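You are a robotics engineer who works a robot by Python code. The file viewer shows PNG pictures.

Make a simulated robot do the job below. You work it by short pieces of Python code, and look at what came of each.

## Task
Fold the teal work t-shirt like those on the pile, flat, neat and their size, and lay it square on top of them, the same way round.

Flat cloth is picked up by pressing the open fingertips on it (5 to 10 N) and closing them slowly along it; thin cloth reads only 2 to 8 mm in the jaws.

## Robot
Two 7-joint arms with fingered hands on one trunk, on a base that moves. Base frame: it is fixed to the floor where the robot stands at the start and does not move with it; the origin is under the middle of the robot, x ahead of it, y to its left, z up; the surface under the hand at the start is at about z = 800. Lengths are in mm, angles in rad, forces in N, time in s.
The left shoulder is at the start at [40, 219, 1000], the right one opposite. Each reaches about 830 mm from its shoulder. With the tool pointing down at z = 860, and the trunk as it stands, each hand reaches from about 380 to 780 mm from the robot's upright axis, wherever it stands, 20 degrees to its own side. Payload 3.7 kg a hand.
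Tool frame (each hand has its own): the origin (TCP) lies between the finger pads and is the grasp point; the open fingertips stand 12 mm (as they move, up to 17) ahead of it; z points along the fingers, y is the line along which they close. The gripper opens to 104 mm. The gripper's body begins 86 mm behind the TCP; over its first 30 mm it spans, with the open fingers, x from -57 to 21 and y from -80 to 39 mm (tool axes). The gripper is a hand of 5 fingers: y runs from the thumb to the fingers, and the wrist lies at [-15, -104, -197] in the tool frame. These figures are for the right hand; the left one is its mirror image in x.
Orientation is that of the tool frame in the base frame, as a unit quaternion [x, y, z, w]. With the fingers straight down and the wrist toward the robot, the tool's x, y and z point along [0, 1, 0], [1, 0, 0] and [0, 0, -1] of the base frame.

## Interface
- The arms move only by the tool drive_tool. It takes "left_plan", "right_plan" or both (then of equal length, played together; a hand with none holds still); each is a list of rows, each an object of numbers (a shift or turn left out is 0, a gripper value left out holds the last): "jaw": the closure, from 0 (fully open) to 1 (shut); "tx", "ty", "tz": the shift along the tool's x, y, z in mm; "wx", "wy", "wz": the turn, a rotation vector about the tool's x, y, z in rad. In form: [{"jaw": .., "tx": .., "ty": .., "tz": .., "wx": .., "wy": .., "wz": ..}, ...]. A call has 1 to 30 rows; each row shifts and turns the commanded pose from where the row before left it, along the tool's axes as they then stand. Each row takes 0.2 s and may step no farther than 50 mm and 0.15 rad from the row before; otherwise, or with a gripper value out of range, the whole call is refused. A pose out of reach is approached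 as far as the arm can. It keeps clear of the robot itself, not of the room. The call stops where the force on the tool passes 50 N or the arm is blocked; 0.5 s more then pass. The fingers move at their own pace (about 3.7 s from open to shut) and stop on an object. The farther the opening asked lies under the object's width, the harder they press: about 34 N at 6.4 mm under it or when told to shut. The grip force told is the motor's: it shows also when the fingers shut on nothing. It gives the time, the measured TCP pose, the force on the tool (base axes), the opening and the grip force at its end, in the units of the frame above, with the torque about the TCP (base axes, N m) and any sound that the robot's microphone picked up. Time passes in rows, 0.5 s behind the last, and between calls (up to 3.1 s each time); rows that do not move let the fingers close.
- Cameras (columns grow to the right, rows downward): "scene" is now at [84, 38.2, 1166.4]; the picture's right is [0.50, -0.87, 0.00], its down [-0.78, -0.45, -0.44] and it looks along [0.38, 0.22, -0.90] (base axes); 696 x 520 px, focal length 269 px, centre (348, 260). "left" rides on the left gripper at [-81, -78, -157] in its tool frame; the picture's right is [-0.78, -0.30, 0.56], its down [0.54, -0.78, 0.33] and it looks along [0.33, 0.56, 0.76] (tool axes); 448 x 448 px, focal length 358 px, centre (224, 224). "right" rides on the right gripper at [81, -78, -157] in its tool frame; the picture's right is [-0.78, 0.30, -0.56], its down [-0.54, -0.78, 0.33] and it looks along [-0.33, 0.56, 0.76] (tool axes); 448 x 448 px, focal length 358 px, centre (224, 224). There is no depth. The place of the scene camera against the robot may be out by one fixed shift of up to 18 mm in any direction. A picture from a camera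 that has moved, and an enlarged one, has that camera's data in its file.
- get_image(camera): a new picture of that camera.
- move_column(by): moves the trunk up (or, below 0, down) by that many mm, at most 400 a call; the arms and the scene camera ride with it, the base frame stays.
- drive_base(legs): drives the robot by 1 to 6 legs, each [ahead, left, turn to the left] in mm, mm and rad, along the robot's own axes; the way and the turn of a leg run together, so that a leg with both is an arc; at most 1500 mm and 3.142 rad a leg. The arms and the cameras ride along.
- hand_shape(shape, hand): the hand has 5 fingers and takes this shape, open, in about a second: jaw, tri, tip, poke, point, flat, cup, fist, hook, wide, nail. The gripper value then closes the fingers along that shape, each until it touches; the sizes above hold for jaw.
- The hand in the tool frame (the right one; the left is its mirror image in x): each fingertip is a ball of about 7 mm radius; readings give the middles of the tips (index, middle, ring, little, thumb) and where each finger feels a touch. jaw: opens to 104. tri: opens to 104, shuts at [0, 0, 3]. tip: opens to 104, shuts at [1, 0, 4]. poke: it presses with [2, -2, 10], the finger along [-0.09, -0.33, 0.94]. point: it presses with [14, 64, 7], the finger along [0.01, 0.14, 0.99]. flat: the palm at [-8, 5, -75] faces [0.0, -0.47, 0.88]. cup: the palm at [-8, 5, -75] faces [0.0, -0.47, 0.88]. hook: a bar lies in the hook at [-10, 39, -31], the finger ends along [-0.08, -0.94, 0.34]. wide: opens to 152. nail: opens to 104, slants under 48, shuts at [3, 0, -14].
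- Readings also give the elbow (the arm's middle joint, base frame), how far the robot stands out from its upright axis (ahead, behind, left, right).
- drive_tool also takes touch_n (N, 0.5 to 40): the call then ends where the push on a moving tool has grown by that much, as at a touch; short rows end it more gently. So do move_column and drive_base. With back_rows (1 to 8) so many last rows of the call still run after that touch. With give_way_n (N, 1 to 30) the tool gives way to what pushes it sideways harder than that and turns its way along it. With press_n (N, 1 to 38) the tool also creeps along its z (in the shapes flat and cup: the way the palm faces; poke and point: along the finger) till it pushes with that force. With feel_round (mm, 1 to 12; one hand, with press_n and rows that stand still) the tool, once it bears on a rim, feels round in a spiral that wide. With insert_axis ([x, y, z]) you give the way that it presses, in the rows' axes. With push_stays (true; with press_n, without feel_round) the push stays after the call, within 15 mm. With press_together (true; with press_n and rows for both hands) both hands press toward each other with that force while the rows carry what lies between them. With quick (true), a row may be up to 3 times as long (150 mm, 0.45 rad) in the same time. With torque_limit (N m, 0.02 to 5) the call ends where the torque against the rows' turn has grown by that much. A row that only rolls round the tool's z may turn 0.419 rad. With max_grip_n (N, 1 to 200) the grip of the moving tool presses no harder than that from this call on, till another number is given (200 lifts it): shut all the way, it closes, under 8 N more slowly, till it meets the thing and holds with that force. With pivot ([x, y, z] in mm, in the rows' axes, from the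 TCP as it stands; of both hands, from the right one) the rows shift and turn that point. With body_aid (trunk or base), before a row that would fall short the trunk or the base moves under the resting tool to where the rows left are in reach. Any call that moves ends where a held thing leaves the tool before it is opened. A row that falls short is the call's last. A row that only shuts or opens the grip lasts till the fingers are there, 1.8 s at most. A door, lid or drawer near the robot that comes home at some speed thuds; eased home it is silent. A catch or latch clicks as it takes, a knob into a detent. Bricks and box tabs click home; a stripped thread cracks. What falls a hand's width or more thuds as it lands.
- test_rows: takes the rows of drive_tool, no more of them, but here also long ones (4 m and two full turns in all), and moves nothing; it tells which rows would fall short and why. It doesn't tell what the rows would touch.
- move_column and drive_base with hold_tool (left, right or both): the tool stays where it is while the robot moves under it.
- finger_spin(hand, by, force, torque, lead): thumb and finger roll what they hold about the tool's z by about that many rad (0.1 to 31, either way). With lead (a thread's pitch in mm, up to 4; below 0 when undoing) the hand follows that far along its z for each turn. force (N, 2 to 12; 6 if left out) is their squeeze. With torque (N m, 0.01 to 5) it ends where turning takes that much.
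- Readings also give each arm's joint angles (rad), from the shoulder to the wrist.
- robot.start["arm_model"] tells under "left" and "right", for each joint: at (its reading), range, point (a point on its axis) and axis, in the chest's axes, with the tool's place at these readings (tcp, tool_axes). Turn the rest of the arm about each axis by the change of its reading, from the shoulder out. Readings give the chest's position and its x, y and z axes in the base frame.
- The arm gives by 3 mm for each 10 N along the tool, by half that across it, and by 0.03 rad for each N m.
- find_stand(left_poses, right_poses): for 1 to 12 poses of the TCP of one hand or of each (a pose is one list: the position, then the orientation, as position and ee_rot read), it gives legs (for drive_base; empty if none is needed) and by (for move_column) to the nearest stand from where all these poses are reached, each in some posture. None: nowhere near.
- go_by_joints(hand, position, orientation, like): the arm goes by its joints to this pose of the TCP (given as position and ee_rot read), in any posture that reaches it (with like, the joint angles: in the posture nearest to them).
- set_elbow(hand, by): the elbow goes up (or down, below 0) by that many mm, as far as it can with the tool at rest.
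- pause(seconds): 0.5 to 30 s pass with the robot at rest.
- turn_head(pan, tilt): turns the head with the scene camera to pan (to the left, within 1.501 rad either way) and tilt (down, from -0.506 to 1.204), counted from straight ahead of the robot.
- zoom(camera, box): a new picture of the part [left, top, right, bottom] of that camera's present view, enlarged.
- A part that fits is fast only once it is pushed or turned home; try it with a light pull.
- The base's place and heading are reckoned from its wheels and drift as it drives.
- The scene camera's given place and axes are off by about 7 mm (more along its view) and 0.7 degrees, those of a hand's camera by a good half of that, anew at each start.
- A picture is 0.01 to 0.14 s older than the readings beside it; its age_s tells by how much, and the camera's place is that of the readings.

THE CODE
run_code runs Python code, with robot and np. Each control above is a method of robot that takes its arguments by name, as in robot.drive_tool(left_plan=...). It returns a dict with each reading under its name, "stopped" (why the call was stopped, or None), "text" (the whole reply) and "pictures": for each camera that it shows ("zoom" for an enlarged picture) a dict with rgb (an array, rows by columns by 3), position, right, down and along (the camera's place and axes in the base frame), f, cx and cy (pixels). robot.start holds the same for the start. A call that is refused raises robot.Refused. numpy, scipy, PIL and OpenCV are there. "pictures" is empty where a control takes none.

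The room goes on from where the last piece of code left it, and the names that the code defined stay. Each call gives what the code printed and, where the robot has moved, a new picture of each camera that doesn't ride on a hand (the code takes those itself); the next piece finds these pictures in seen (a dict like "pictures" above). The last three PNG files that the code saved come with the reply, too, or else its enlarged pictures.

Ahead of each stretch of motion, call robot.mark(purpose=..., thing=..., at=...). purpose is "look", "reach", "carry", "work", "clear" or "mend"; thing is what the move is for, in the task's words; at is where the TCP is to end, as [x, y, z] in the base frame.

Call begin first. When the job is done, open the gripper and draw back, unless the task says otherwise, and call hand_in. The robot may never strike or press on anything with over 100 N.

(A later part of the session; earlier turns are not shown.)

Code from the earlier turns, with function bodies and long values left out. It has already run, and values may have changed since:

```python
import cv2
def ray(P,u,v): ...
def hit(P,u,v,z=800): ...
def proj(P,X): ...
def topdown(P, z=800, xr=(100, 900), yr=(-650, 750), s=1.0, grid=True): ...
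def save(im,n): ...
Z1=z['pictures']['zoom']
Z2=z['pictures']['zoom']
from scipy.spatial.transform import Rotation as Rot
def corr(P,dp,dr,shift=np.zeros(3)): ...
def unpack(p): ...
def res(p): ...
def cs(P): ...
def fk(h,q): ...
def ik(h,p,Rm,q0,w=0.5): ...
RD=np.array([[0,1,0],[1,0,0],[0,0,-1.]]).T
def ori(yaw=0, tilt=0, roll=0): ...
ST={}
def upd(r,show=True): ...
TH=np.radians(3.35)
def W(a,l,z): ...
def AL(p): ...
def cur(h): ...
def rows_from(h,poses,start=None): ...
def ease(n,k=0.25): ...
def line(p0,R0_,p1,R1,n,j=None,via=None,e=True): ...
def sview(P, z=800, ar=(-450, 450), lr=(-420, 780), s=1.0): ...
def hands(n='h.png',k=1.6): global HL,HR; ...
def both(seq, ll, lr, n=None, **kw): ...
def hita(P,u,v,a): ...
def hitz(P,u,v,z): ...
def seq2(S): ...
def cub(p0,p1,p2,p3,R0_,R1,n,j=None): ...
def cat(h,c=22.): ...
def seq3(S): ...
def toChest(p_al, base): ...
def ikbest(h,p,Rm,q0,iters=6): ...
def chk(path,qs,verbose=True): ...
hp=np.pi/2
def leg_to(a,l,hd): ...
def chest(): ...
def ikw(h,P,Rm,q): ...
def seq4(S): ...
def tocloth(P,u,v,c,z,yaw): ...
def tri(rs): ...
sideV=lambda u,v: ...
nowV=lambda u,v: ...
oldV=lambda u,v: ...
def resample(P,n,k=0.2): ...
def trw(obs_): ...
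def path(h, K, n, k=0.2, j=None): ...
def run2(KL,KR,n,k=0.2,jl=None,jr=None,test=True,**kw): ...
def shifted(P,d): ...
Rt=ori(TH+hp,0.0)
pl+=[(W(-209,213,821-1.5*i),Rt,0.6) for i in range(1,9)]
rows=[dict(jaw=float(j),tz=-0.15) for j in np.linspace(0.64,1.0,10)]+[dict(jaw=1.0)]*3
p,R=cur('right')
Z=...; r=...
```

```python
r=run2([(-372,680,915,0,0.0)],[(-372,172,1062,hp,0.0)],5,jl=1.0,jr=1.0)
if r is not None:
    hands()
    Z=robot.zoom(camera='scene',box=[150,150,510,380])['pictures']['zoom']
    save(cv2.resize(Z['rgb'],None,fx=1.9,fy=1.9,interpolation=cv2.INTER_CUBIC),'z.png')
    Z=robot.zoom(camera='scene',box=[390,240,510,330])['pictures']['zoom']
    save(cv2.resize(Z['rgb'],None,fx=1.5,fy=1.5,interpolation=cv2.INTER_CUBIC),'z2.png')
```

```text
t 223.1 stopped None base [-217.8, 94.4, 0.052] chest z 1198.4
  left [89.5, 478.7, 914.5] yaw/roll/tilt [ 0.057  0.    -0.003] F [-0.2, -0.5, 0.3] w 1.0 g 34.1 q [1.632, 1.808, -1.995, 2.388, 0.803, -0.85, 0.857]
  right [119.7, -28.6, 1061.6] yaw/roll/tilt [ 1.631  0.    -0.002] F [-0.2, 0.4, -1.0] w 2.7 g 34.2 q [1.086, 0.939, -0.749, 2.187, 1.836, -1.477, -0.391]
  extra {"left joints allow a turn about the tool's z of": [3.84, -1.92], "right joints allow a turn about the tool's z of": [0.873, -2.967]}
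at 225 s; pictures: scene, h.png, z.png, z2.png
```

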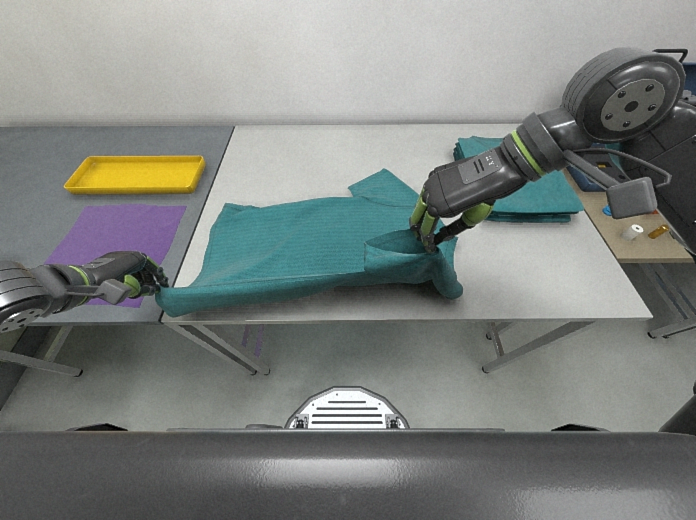

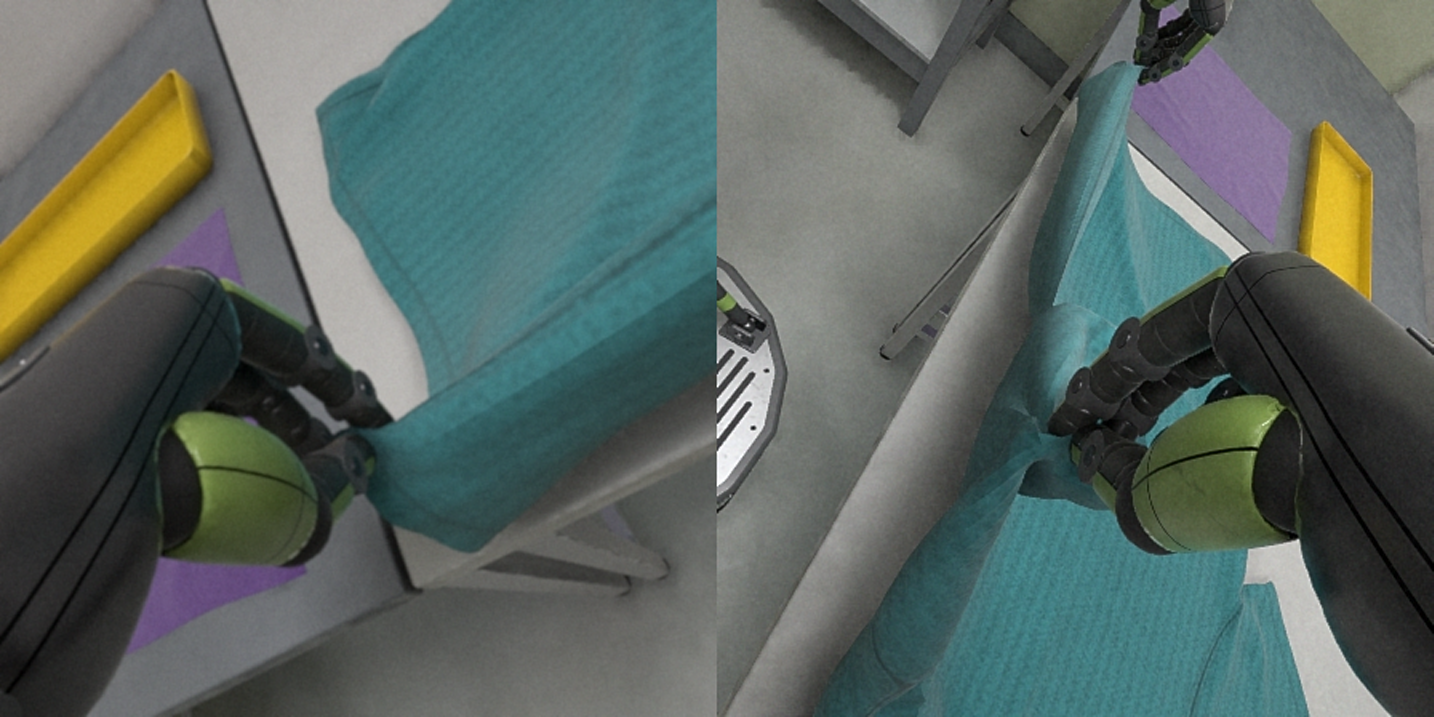

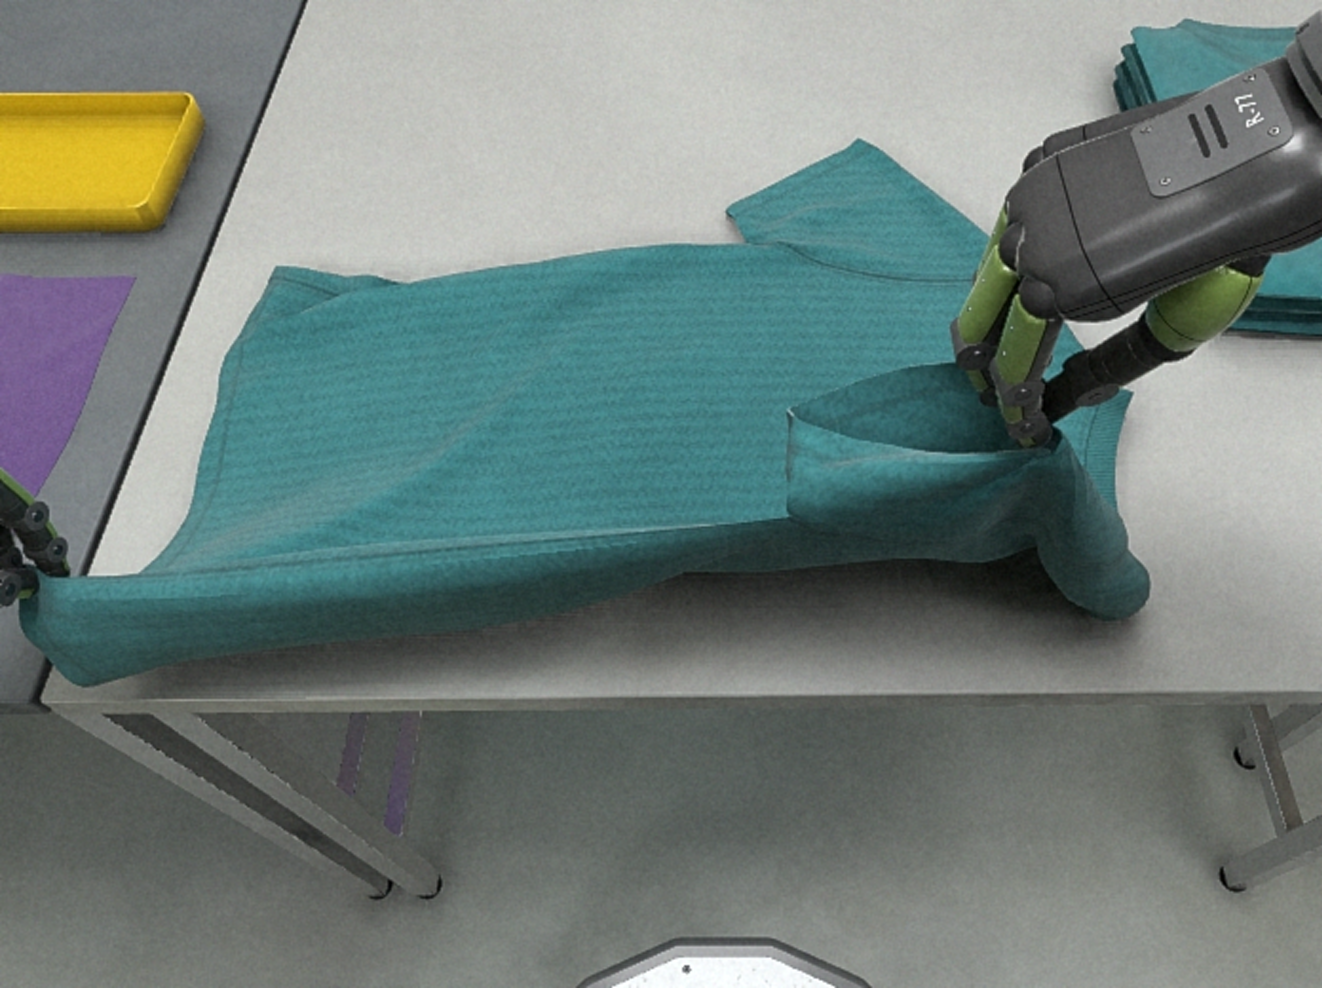

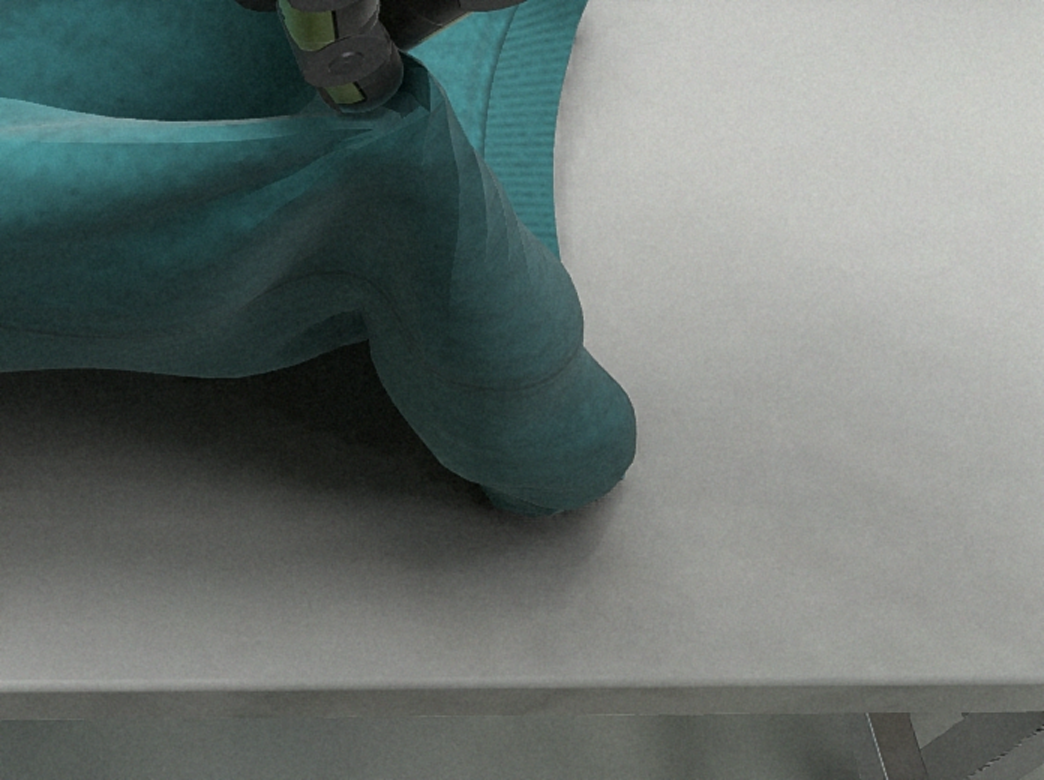

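```python
am=robot.start['arm_model']
for h in('left','right'): print(h,[j['range'] for j in am[h]['joints']] if isinstance(am[h],dict) and 'joints' in am[h] else am[h])
Z=robot.zoom(camera='right',box=[0,248,200,448])['pictures']['zoom']
save(cv2.resize(Z['rgb'],None,fx=1.5,fy=1.5,interpolation=cv2.INTER_CUBIC),'z2.png')
```

```text
left {'at': [0.28257, 2.13244, 0.59167, 2.0272, 2.10469, -1.47794, 0.69639], 'range': [[-1.15192, 2.96706], [-0.40143, 2.56563], [-2.56563, 2.56563], [0.03491, 2.51327], [-2.86234, 2.86234], [-2.00713, 2.00713], [-3.00197, 3.00197]], 'point': [[39.8, 149.2, 0.8], [39.8, 217.7, 0.9], [25.6, 298.2, 49.7], [6.0, 480.0, 177.2], [71.2, 432.6, 228.8], [203.2, 305.1, 306.2], [236.6, 305.2, 262.5]], 'axis': [[0.0, -1.0, -0.0014], [0.9603, -0.0004, 0.2791], [0.1486, -0.8456, -0.5126], [0.7317, 0.4428, -0.5183], [-0.6627, 0.6402, -0.3886], [-0.5099, -0.7657, -0.392], [-0.6076, -0.002, 0.7942]], 'slides': [False, False, False, False, False, False, False], 'tcp': [309.1, 290.6, 109.7], 'tool_axes': [[0.0006, 1.0, 0.003], [1.0, -0.0006, 0.0073], [0.0073, 0.0029, -1.0]]}
right {'at': [2.10277, 0.28466, -1.33204, 1.70606, -1.65003, 1.79525, -1.73922], 'range': [[-1.15192, 2.96706], [-0.40143, 2.56563], [-2.56563, 2.56563], [0.03491, 2.51327], [-2.86234, 2.86234], [-2.00713, 2.00713], [-3.00197, 3.00197]], 'point': [[39.8, -152.0, 0.4], [39.8, -220.6, 0.3], [118.5, -247.4, 46.6], [304.4, -291.2, 161.5], [321.4, -204.2, 197.8], [321.9, -12.8, 252.5], [354.8, -13.0, 208.5]], 'axis': [[0.0, -1.0, -0.0014], [0.5075, 0.0012, -0.8617], [0.827, -0.2816, 0.4867], [-0.5503, -0.2281, 0.8032], [0.0026, 0.9615, 0.2748], [-0.7888, 0.1709, -0.5905], [0.5987, -0.0042, -0.801]], 'slides': [False, False, False, False, False, False, False], 'tcp': [425.6, 1.4, 54.9], 'tool_axes':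 [[0.0051, 1.0, -0.0015], [1.0, -0.0051, -0.0039], [-0.0039, -0.0014, -1.0]]}
at 225 s; pictures: z2.png
```

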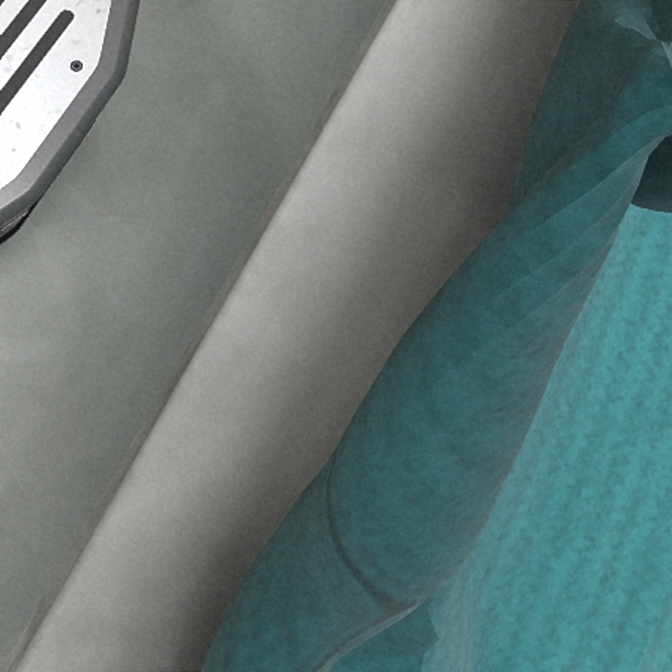

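```python
robot.mark(purpose='mend',thing='roll at the neck of the teal t-shirt',at=[float(x) for x in W(-255,178,1195)])
r=run2([(-262,680,1080,0,0.25)],[(-255,178,1195,1.25,0.15)],8,jl=1.0,jr=1.0)
if r is not None:
    hands()
    Z=robot.zoom(camera='scene',box=[150,100,550,380])['pictures']['zoom']
    save(cv2.resize(Z['rgb'],None,fx=1.9,fy=1.9,interpolation=cv2.INTER_CUBIC),'z.png')
    Z=robot.zoom(camera='scene',box=[370,190,520,320])['pictures']['zoom']
    save(cv2.resize(Z['rgb'],None,fx=1.5,fy=1.5,interpolation=cv2.INTER_CUBIC),'z2.png')
```

```text
t 227.4 stopped None base [-217.8, 94.4, 0.052] chest z 1198.5
  left [198.6, 483.9, 1080.3] yaw/roll/tilt [0.063 0.    0.255] F [-0.4, -0.1, 0.2] w 1.0 g 33.9 q [1.792, 1.627, -1.604, 2.251, 1.094, -1.019, 0.77]
  right [235.9, -15.7, 1194.0] yaw/roll/tilt [ 1.307 -0.003  0.148] F [0.3, -0.1, -1.0] w 2.7 g 34.1 q [1.407, 0.745, -0.714, 1.745, 1.787, -1.552, -0.225]
  extra {"left joints allow a turn about the tool's z of": [3.665, -2.094], "right joints allow a turn about the tool's z of": [3.665, -2.269]}
at 228 s; pictures: scene, h.png, z.png, z2.png
```

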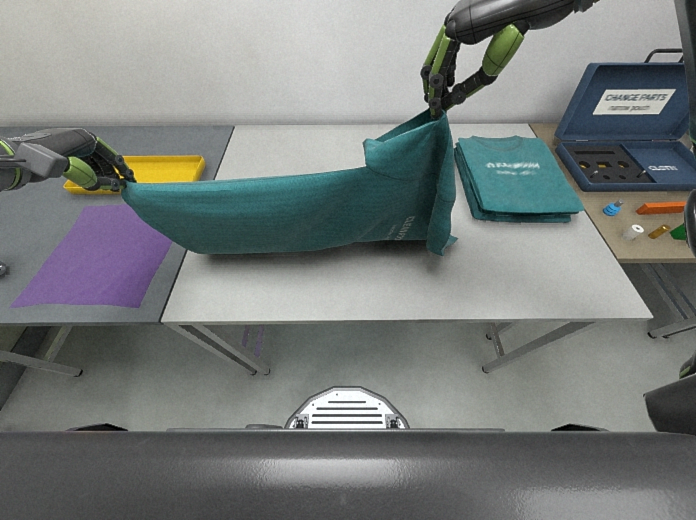

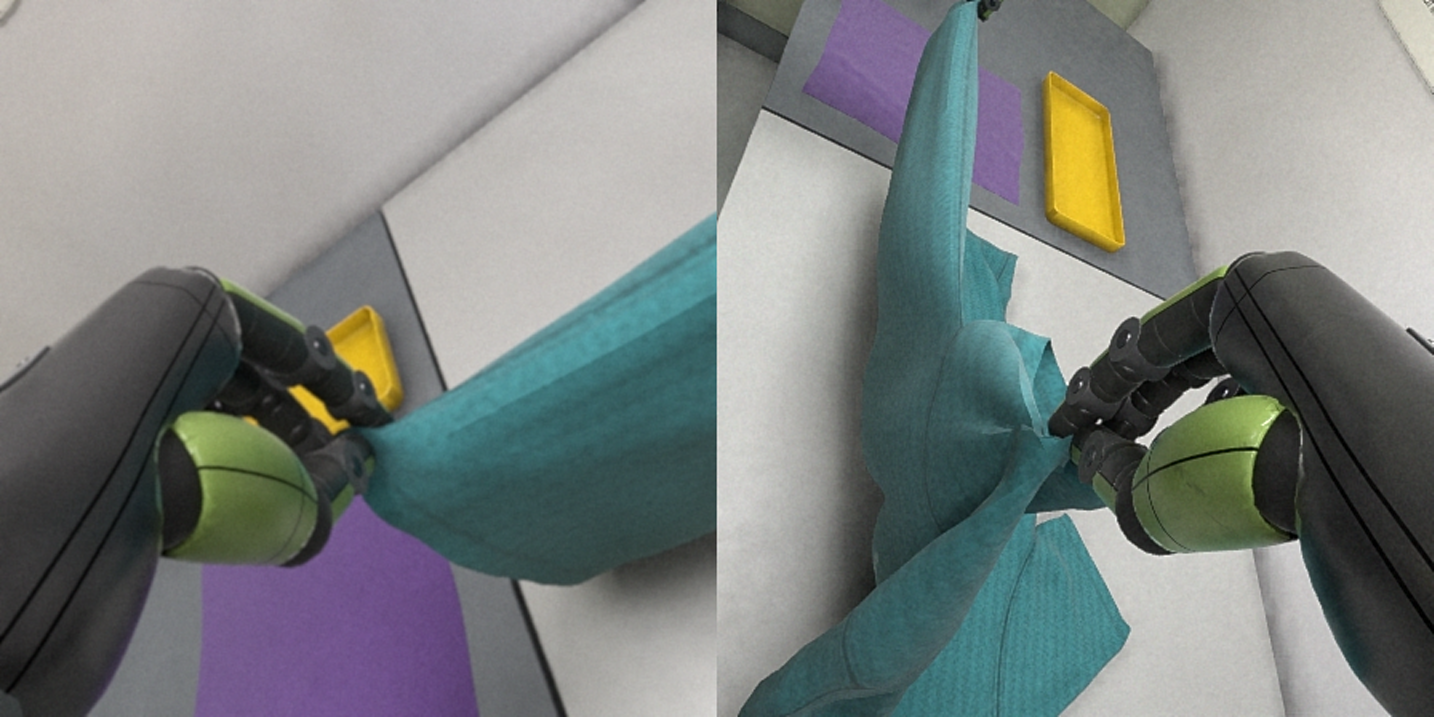

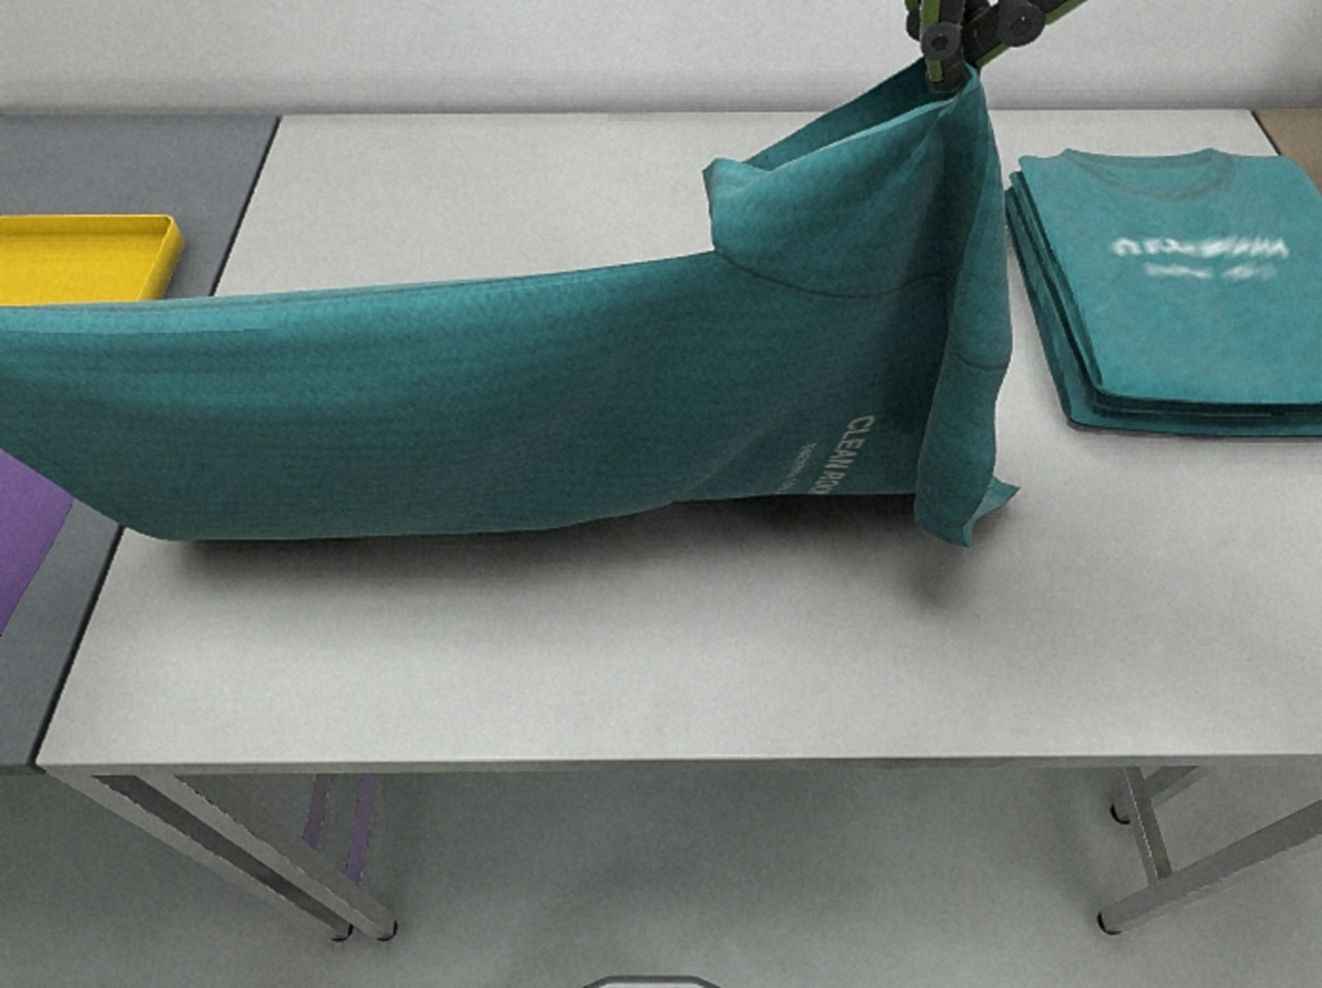

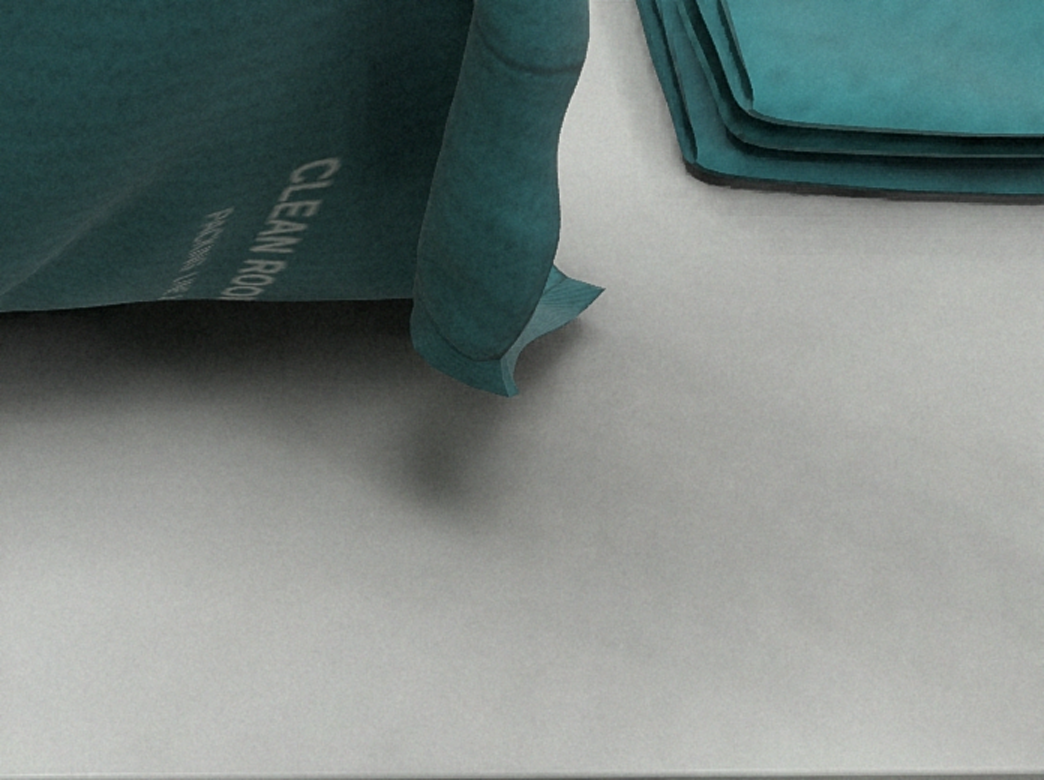

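```python
Zc=cs(Z)
def zz(u,v,z,P=None,k=1.5):
    P=P or Zc
    return AL(hitz(P,u/k,v/k,z)).round()
print('shadow',zz(440,470,800))
for z in(800,830,860,890,920): print(z,'neckA',zz(512,395,z),'neckB',zz(604,289,z),'sh',zz(560,65,z+100))
save(sview(HR,z=803,ar=(-420,300),lr=(-100,760),s=1.2),'a.png')
```

```text
shadow [-739.  316.]
800 neckA [-704.  277.] neckB [-650.  220.] sh [-608.  261.]
830 neckA [-723.  291.] neckB [-672.  237.] sh [-637.  279.]
860 neckA [-742.  304.] neckB [-694.  254.] sh [-666.  297.]
890 neckA [-761.  318.] neckB [-716.  271.] sh [-695.  316.]
920 neckA [-780.  333.] neckB [-737.  288.] sh [-724.  333.]
at 228 s; pictures: a.png
```

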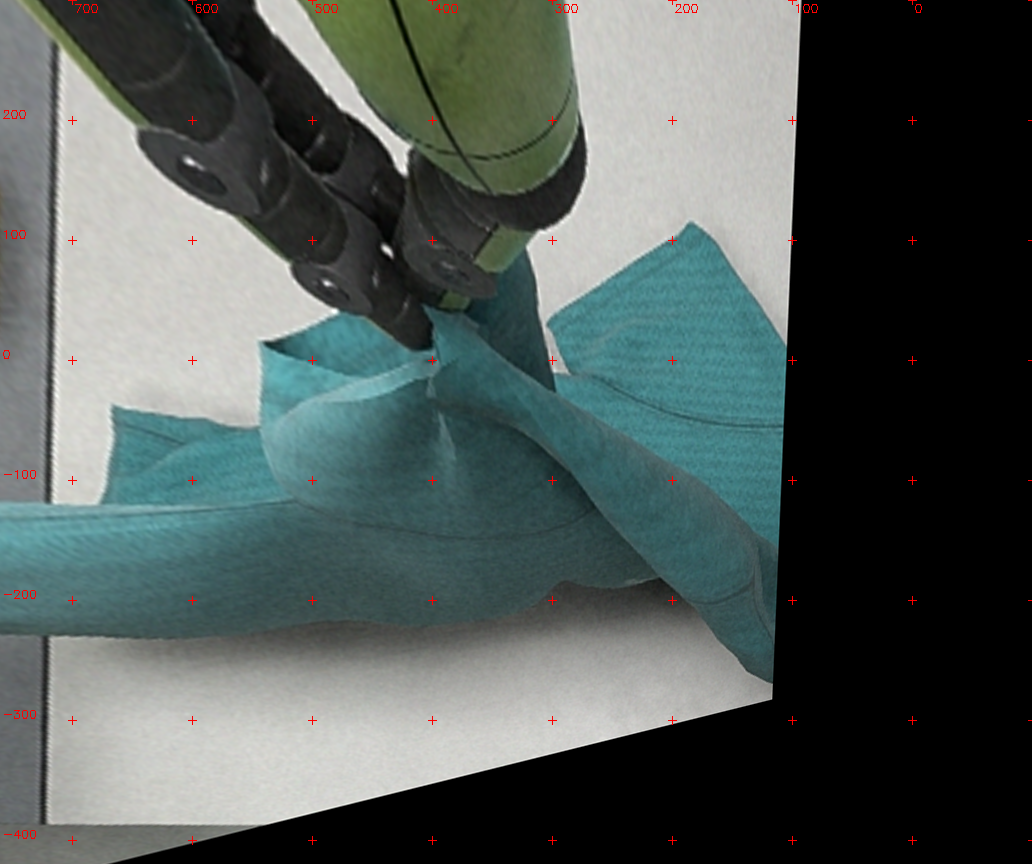

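```python
Z=robot.zoom(camera='scene',box=[370,190,520,320])['pictures']['zoom']; Zc=cs(Z); print(Z['rgb'].shape)
def zz(u,v,z,P=None,k=1.5): return hitz(P or Zc,u/k,v/k,z)
print('shadow',zz(440,470,800))
for z in(800,830,860,890,920): print(z,'neckA',zz(512,395,z),'neckB',zz(604,289,z),'sh',zz(560,65,z+150))
print(AL(Zc['position']),Zc['position'][2])
```

```text
(520, 696, 3)
shadow [-256.   94.  800.]
800 neckA [-219.   57.  800.] neckB [-162.    3.  800.] sh [-172.   74.  950.]
830 neckA [-239.   70.  830.] neckB [-185.   19.  830.] sh [-202.   90.  980.]
860 neckA [-259.   82.  860.] neckB [-208.   35.  860.] sh [-232.  106. 1010.]
890 neckA [-279.   95.  890.] neckB [-231.   50.  890.] sh [-262.  123. 1040.]
920 neckA [-298.  108.  920.] neckB [-253.   66.  920.] sh [-292.  139. 1070.]
[-603.542  307.047] 1381.093286683831
at 228 s; pictures: 316_zoom.png
```

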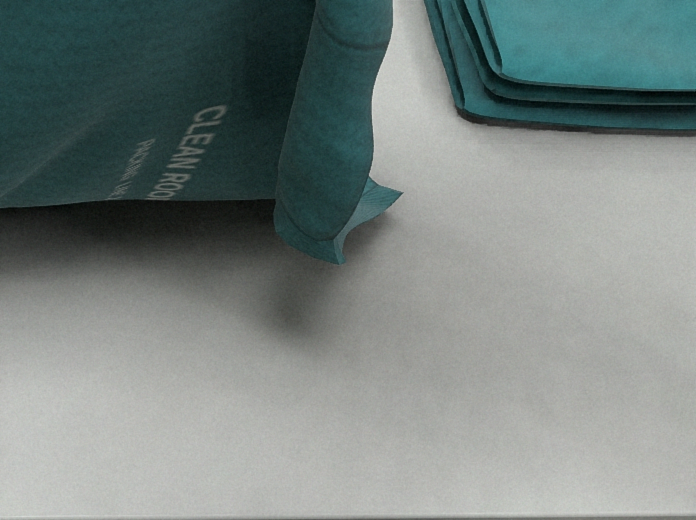

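```python
robot.mark(purpose='work',thing='side flap of the teal t-shirt',at=[float(x) for x in W(-305,176,1115)])
r=run2([(-300,680,1010,0,0.15)],[(-300,176,1115,1.45,0.05)],7,jl=1.0,jr=1.0)
def look(b1=[150,100,550,380],b2=[370,200,520,320]):
    global Z1,Z2
    hands()
    Z1=robot.zoom(camera='scene',box=b1)['pictures']['zoom']
    save(cv2.resize(Z1['rgb'],None,fx=1.9,fy=1.9,interpolation=cv2.INTER_CUBIC),'z.png')
    Z2=robot.zoom(camera='scene',box=b2)['pictures']['zoom']
    save(cv2.resize(Z2['rgb'],None,fx=1.5,fy=1.5,interpolation=cv2.INTER_CUBIC),'z2.png')
look()
```

```text
t 229.8 stopped None base [-217.8, 94.4, 0.052] chest z 1197.8
  left [160.1, 483.1, 1009.8] yaw/roll/tilt [ 0.057 -0.001  0.142] F [-0.4, -0.2, 0.2] w 1.0 g 34.4 q [1.669, 1.707, -1.688, 2.314, 1.023, -0.946, 0.787]
  right [189.6, -20.2, 1115.4] yaw/roll/tilt [1.509 0.004 0.056] F [0.2, -0.3, -0.8] w 2.7 g 33.7 q [1.248, 0.82, -0.756, 1.92, 1.834, -1.534, -0.37]
  extra {"left joints allow a turn about the tool's z of": [3.665, -2.094], "right joints allow a turn about the tool's z of": [3.665, -2.618]}
at 232 s; pictures: scene, h.png, z.png, z2.png
```

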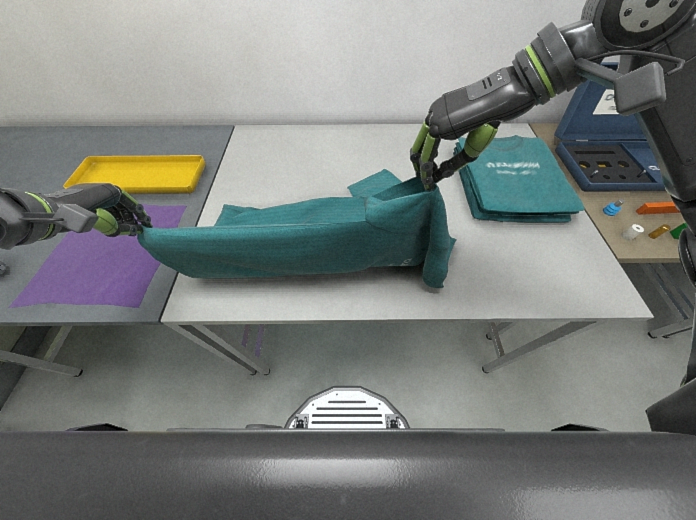

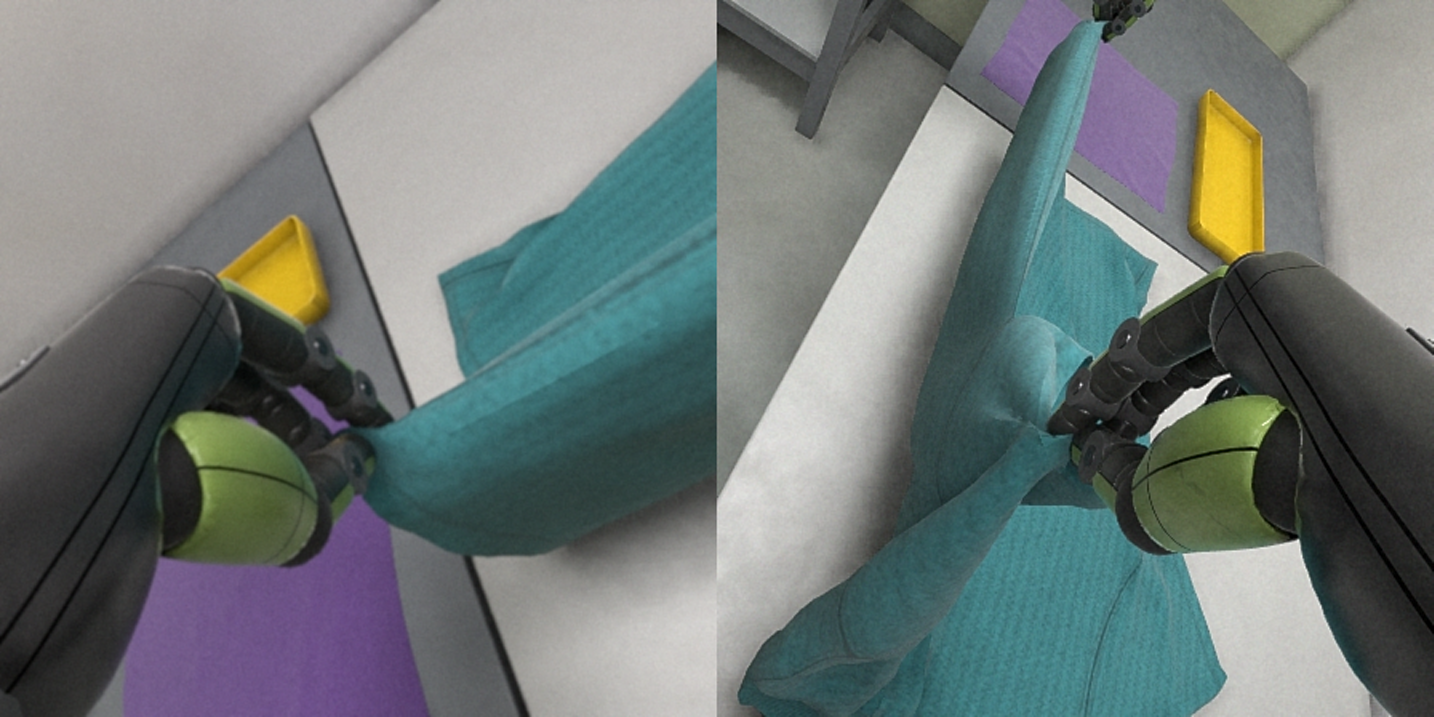

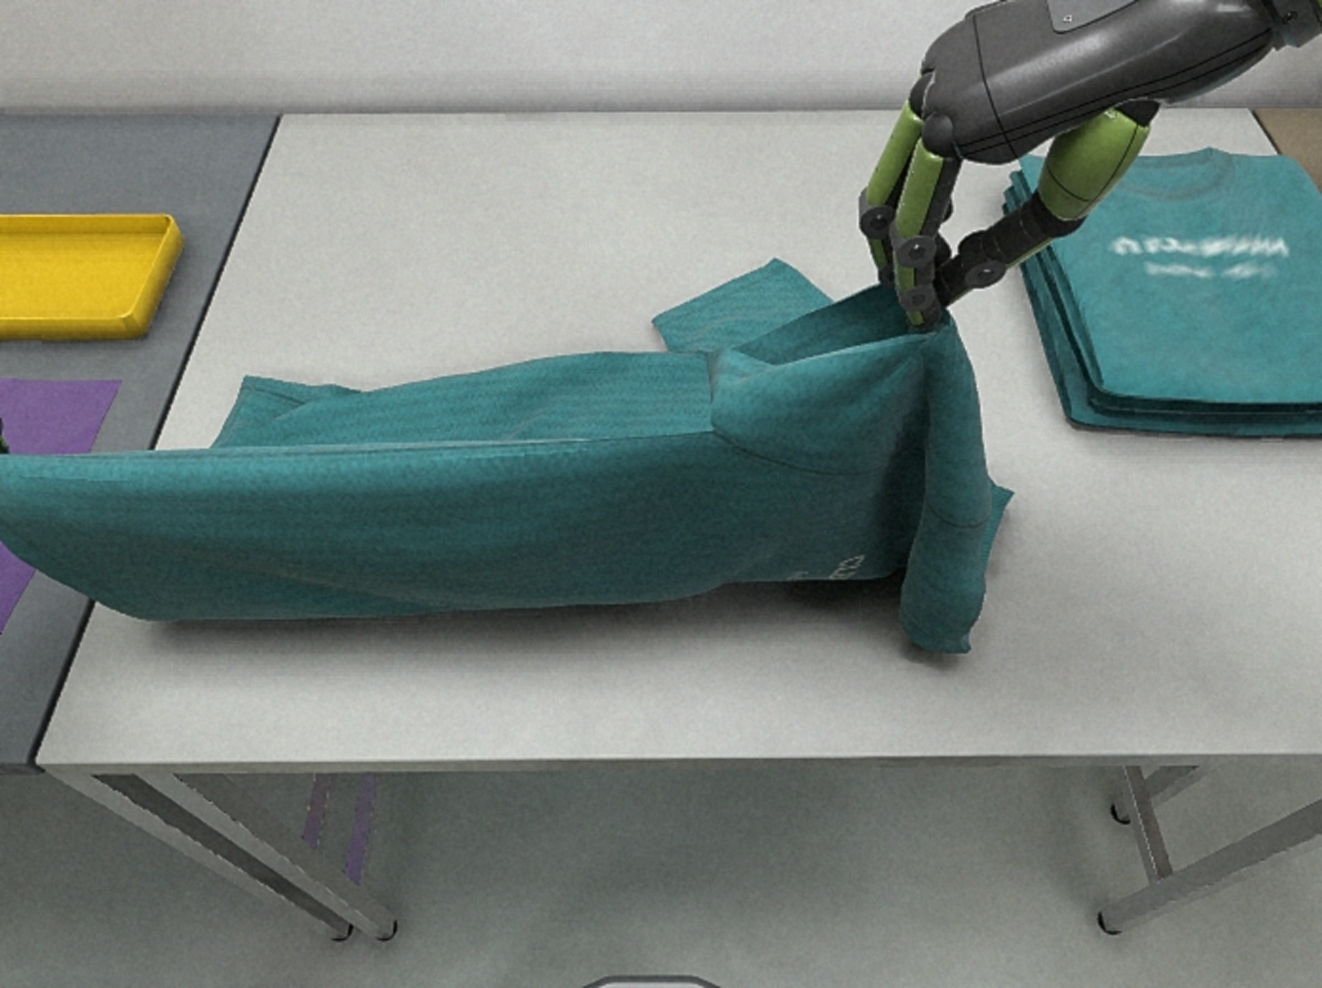

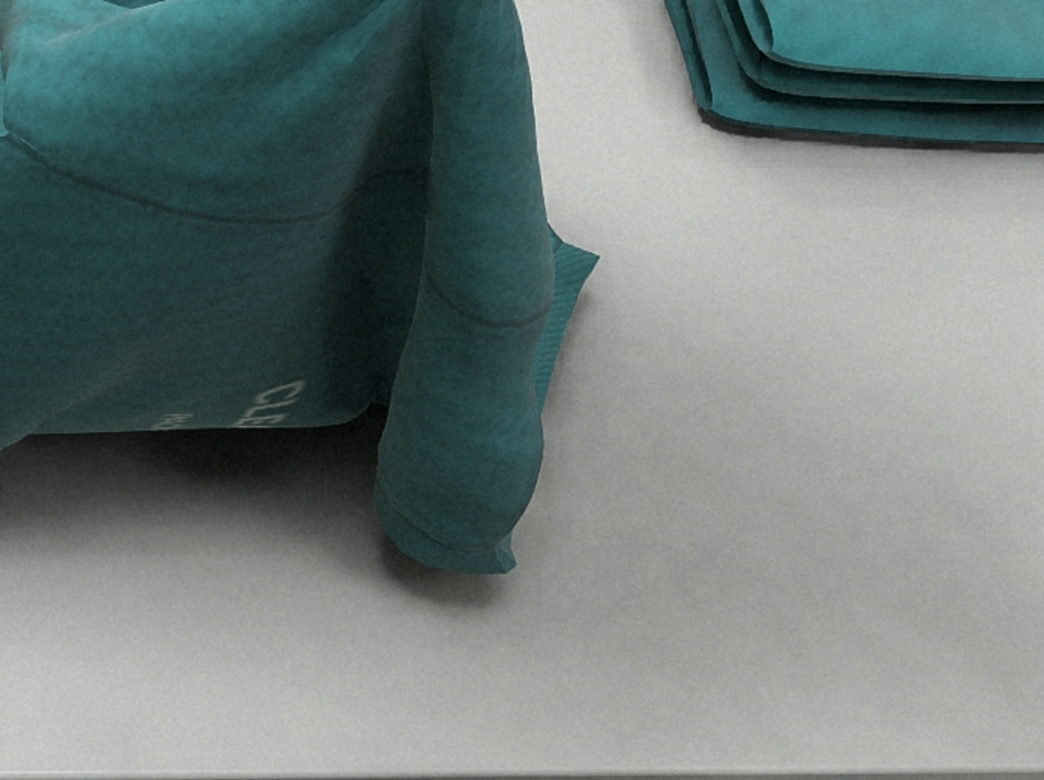

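```python
r=run2([(-290,642,1008,0,0.15)],[(-283,122,1120,1.45,0.05)],5,jl=1.0,jr=1.0)
look()
```

```text
t 233.7 stopped None base [-217.8, 94.4, 0.052] chest z 1197.8
  left [172.6, 446.4, 1008.3] yaw/roll/tilt [ 0.055 -0.004  0.153] F [-0.1, -0.3, 0.3] w 1.0 g 34.2 q [1.648, 1.593, -1.686, 2.358, 0.916, -1.007, 0.965]
  right [209.6, -73.2, 1120.3] yaw/roll/tilt [1.509 0.003 0.048] F [0.1, 0.3, -1.0] w 2.7 g 34.0 q [1.234, 0.897, -0.707, 1.81, 1.892, -1.609, -0.522]
  extra {"left joints allow a turn about the tool's z of": [3.84, -1.92], "right joints allow a turn about the tool's z of": [3.84, -2.443]}
at 235 s; pictures: scene, h.png, z.png, z2.png
```

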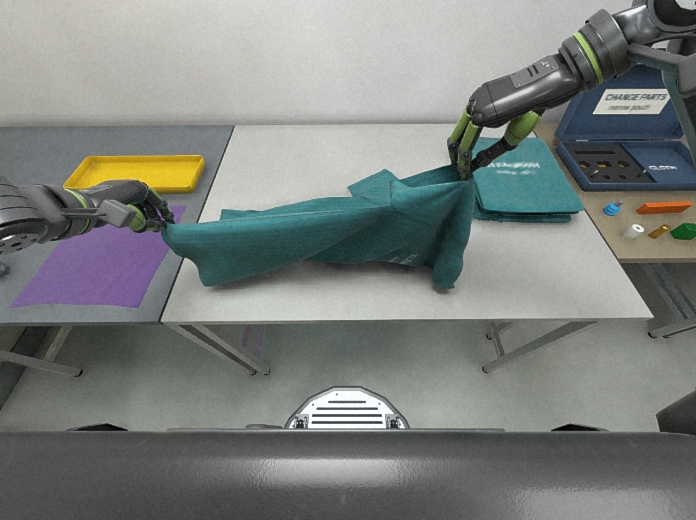

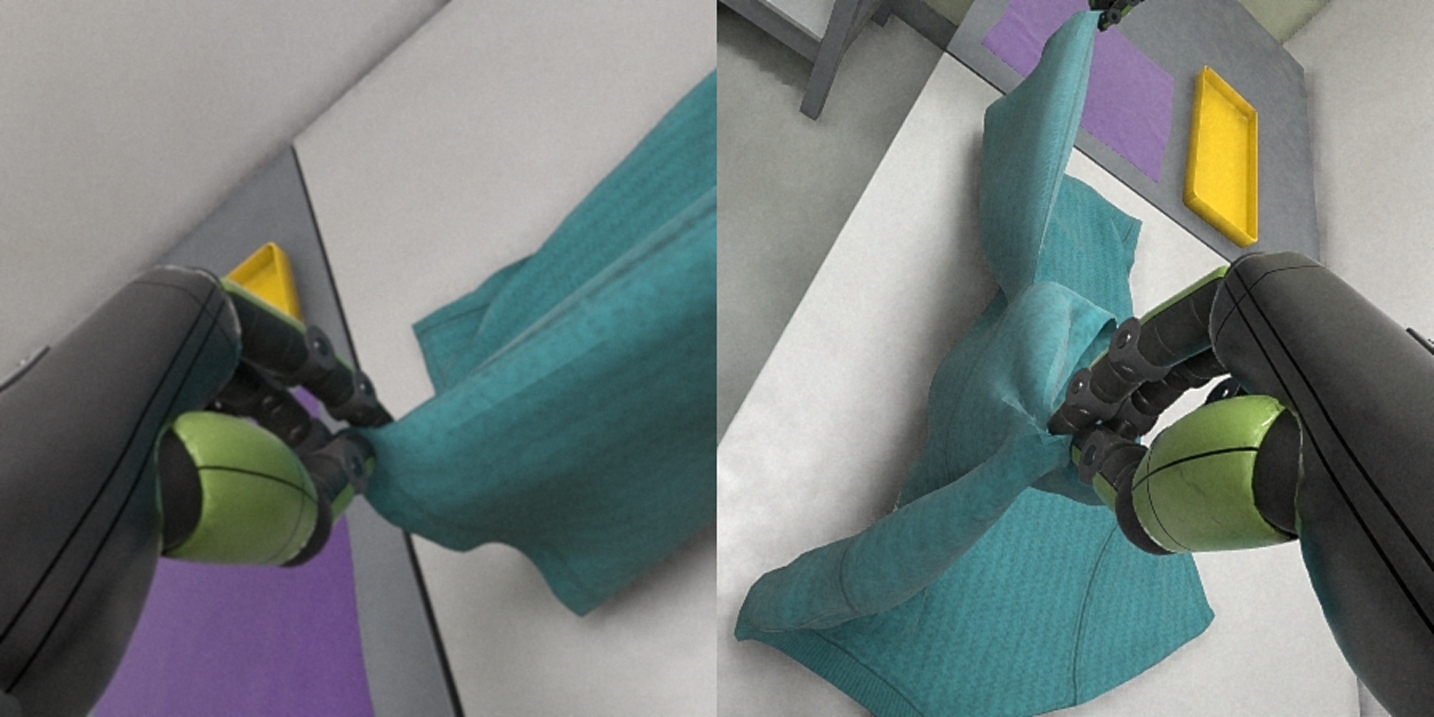

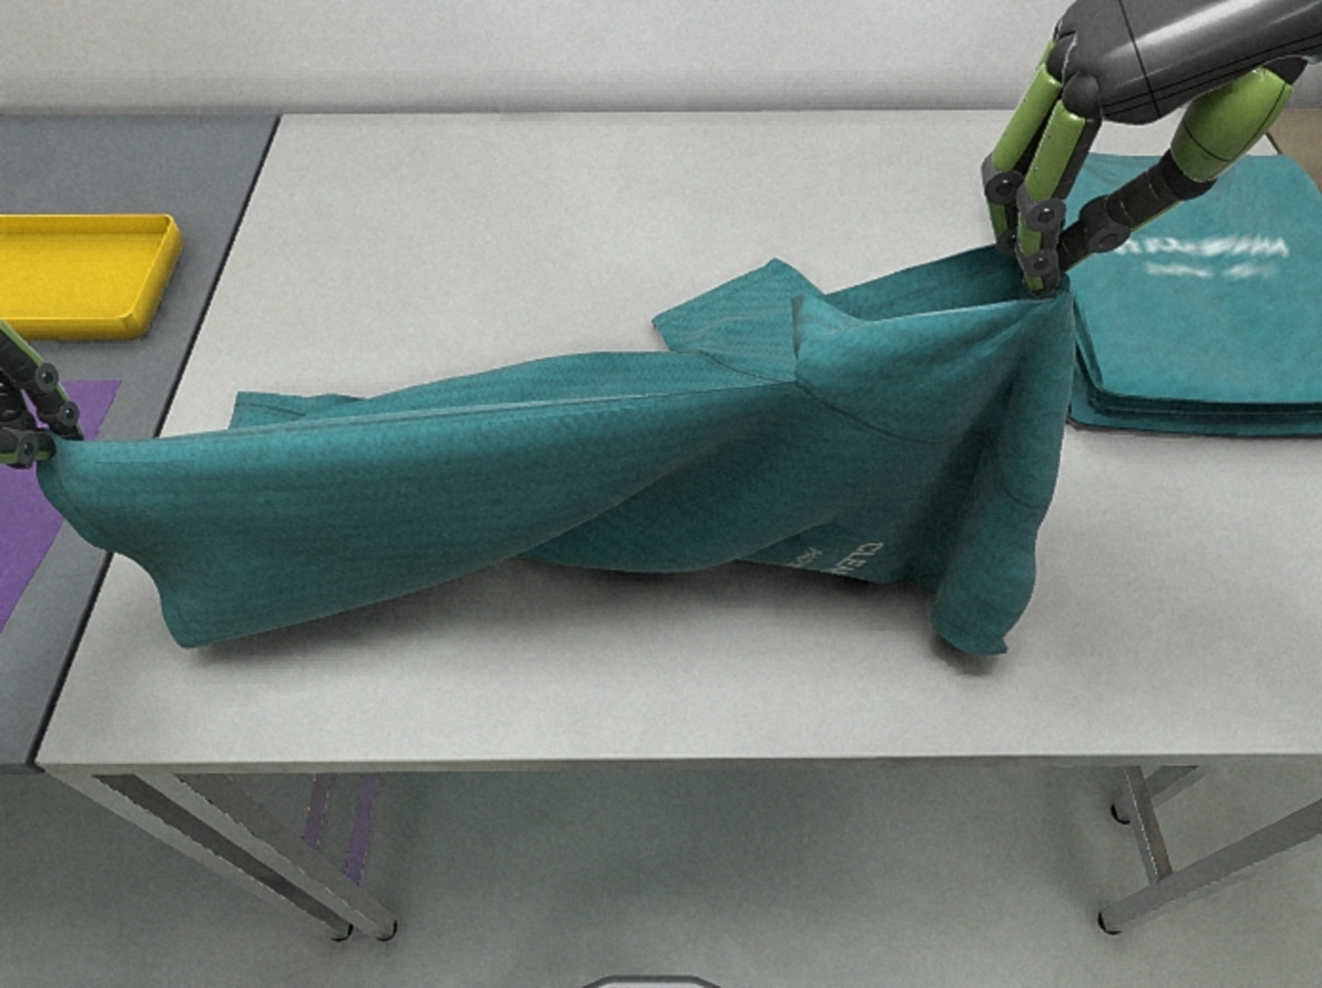

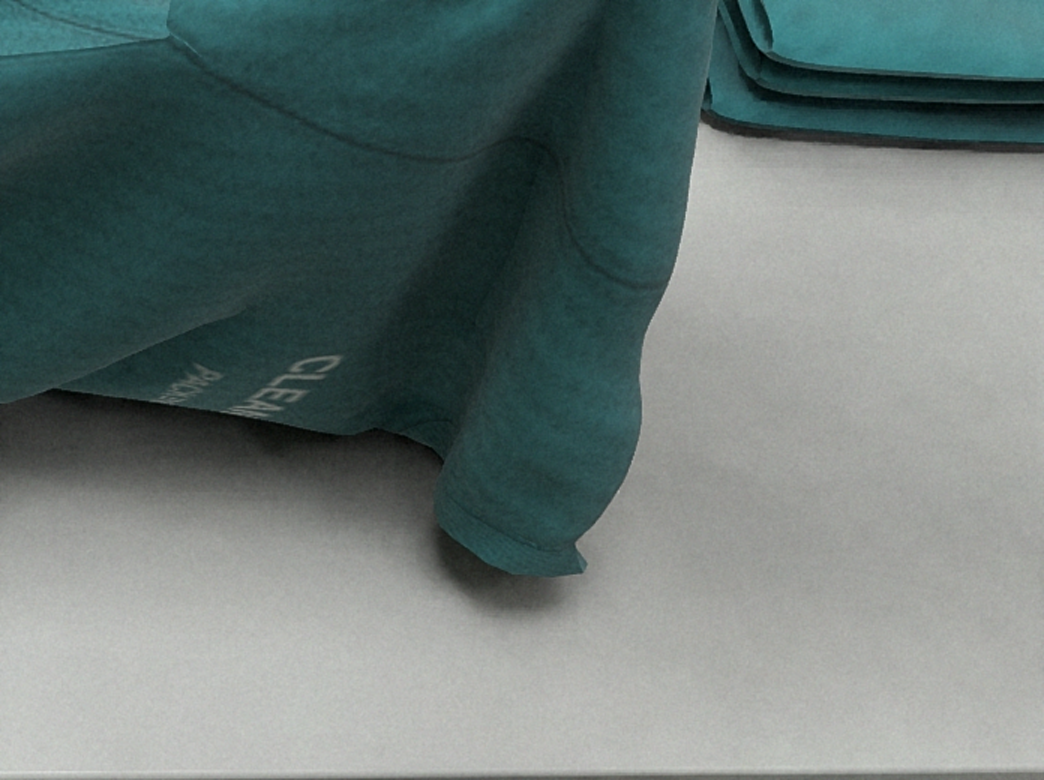

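```python
r=run2([(-335,660,972,0,0.08),(-392,678,915,0,-0.05)],[(-325,120,1068,hp,0.0),(-392,150,1020,hp,0.0)],9,jl=1.0,jr=1.0)
look(b2=[370,220,520,340])
```

```text
t 236.9 stopped None base [-217.8, 94.4, 0.052] chest z 1197.7
  left [68.9, 475.7, 915.5] yaw/roll/tilt [ 0.061  0.    -0.05 ] F [0.1, -0.9, 0.6] w 1.0 g 34.1 q [1.443, 1.836, -1.826, 2.429, 0.843, -0.855, 0.86]
  right [100.5, -50.8, 1020.5] yaw/roll/tilt [ 1.631 -0.002 -0.   ] F [0.0, 0.4, -0.5] w 2.7 g 33.8 q [0.911, 1.073, -0.716, 2.276, 1.806, -1.382, -0.489]
  extra {"left joints allow a turn about the tool's z of": [3.84, -0.349], "right joints allow a turn about the tool's z of": [0.524, -3.142]}
at 238 s; pictures: scene, h.png, z.png, z2.png
```

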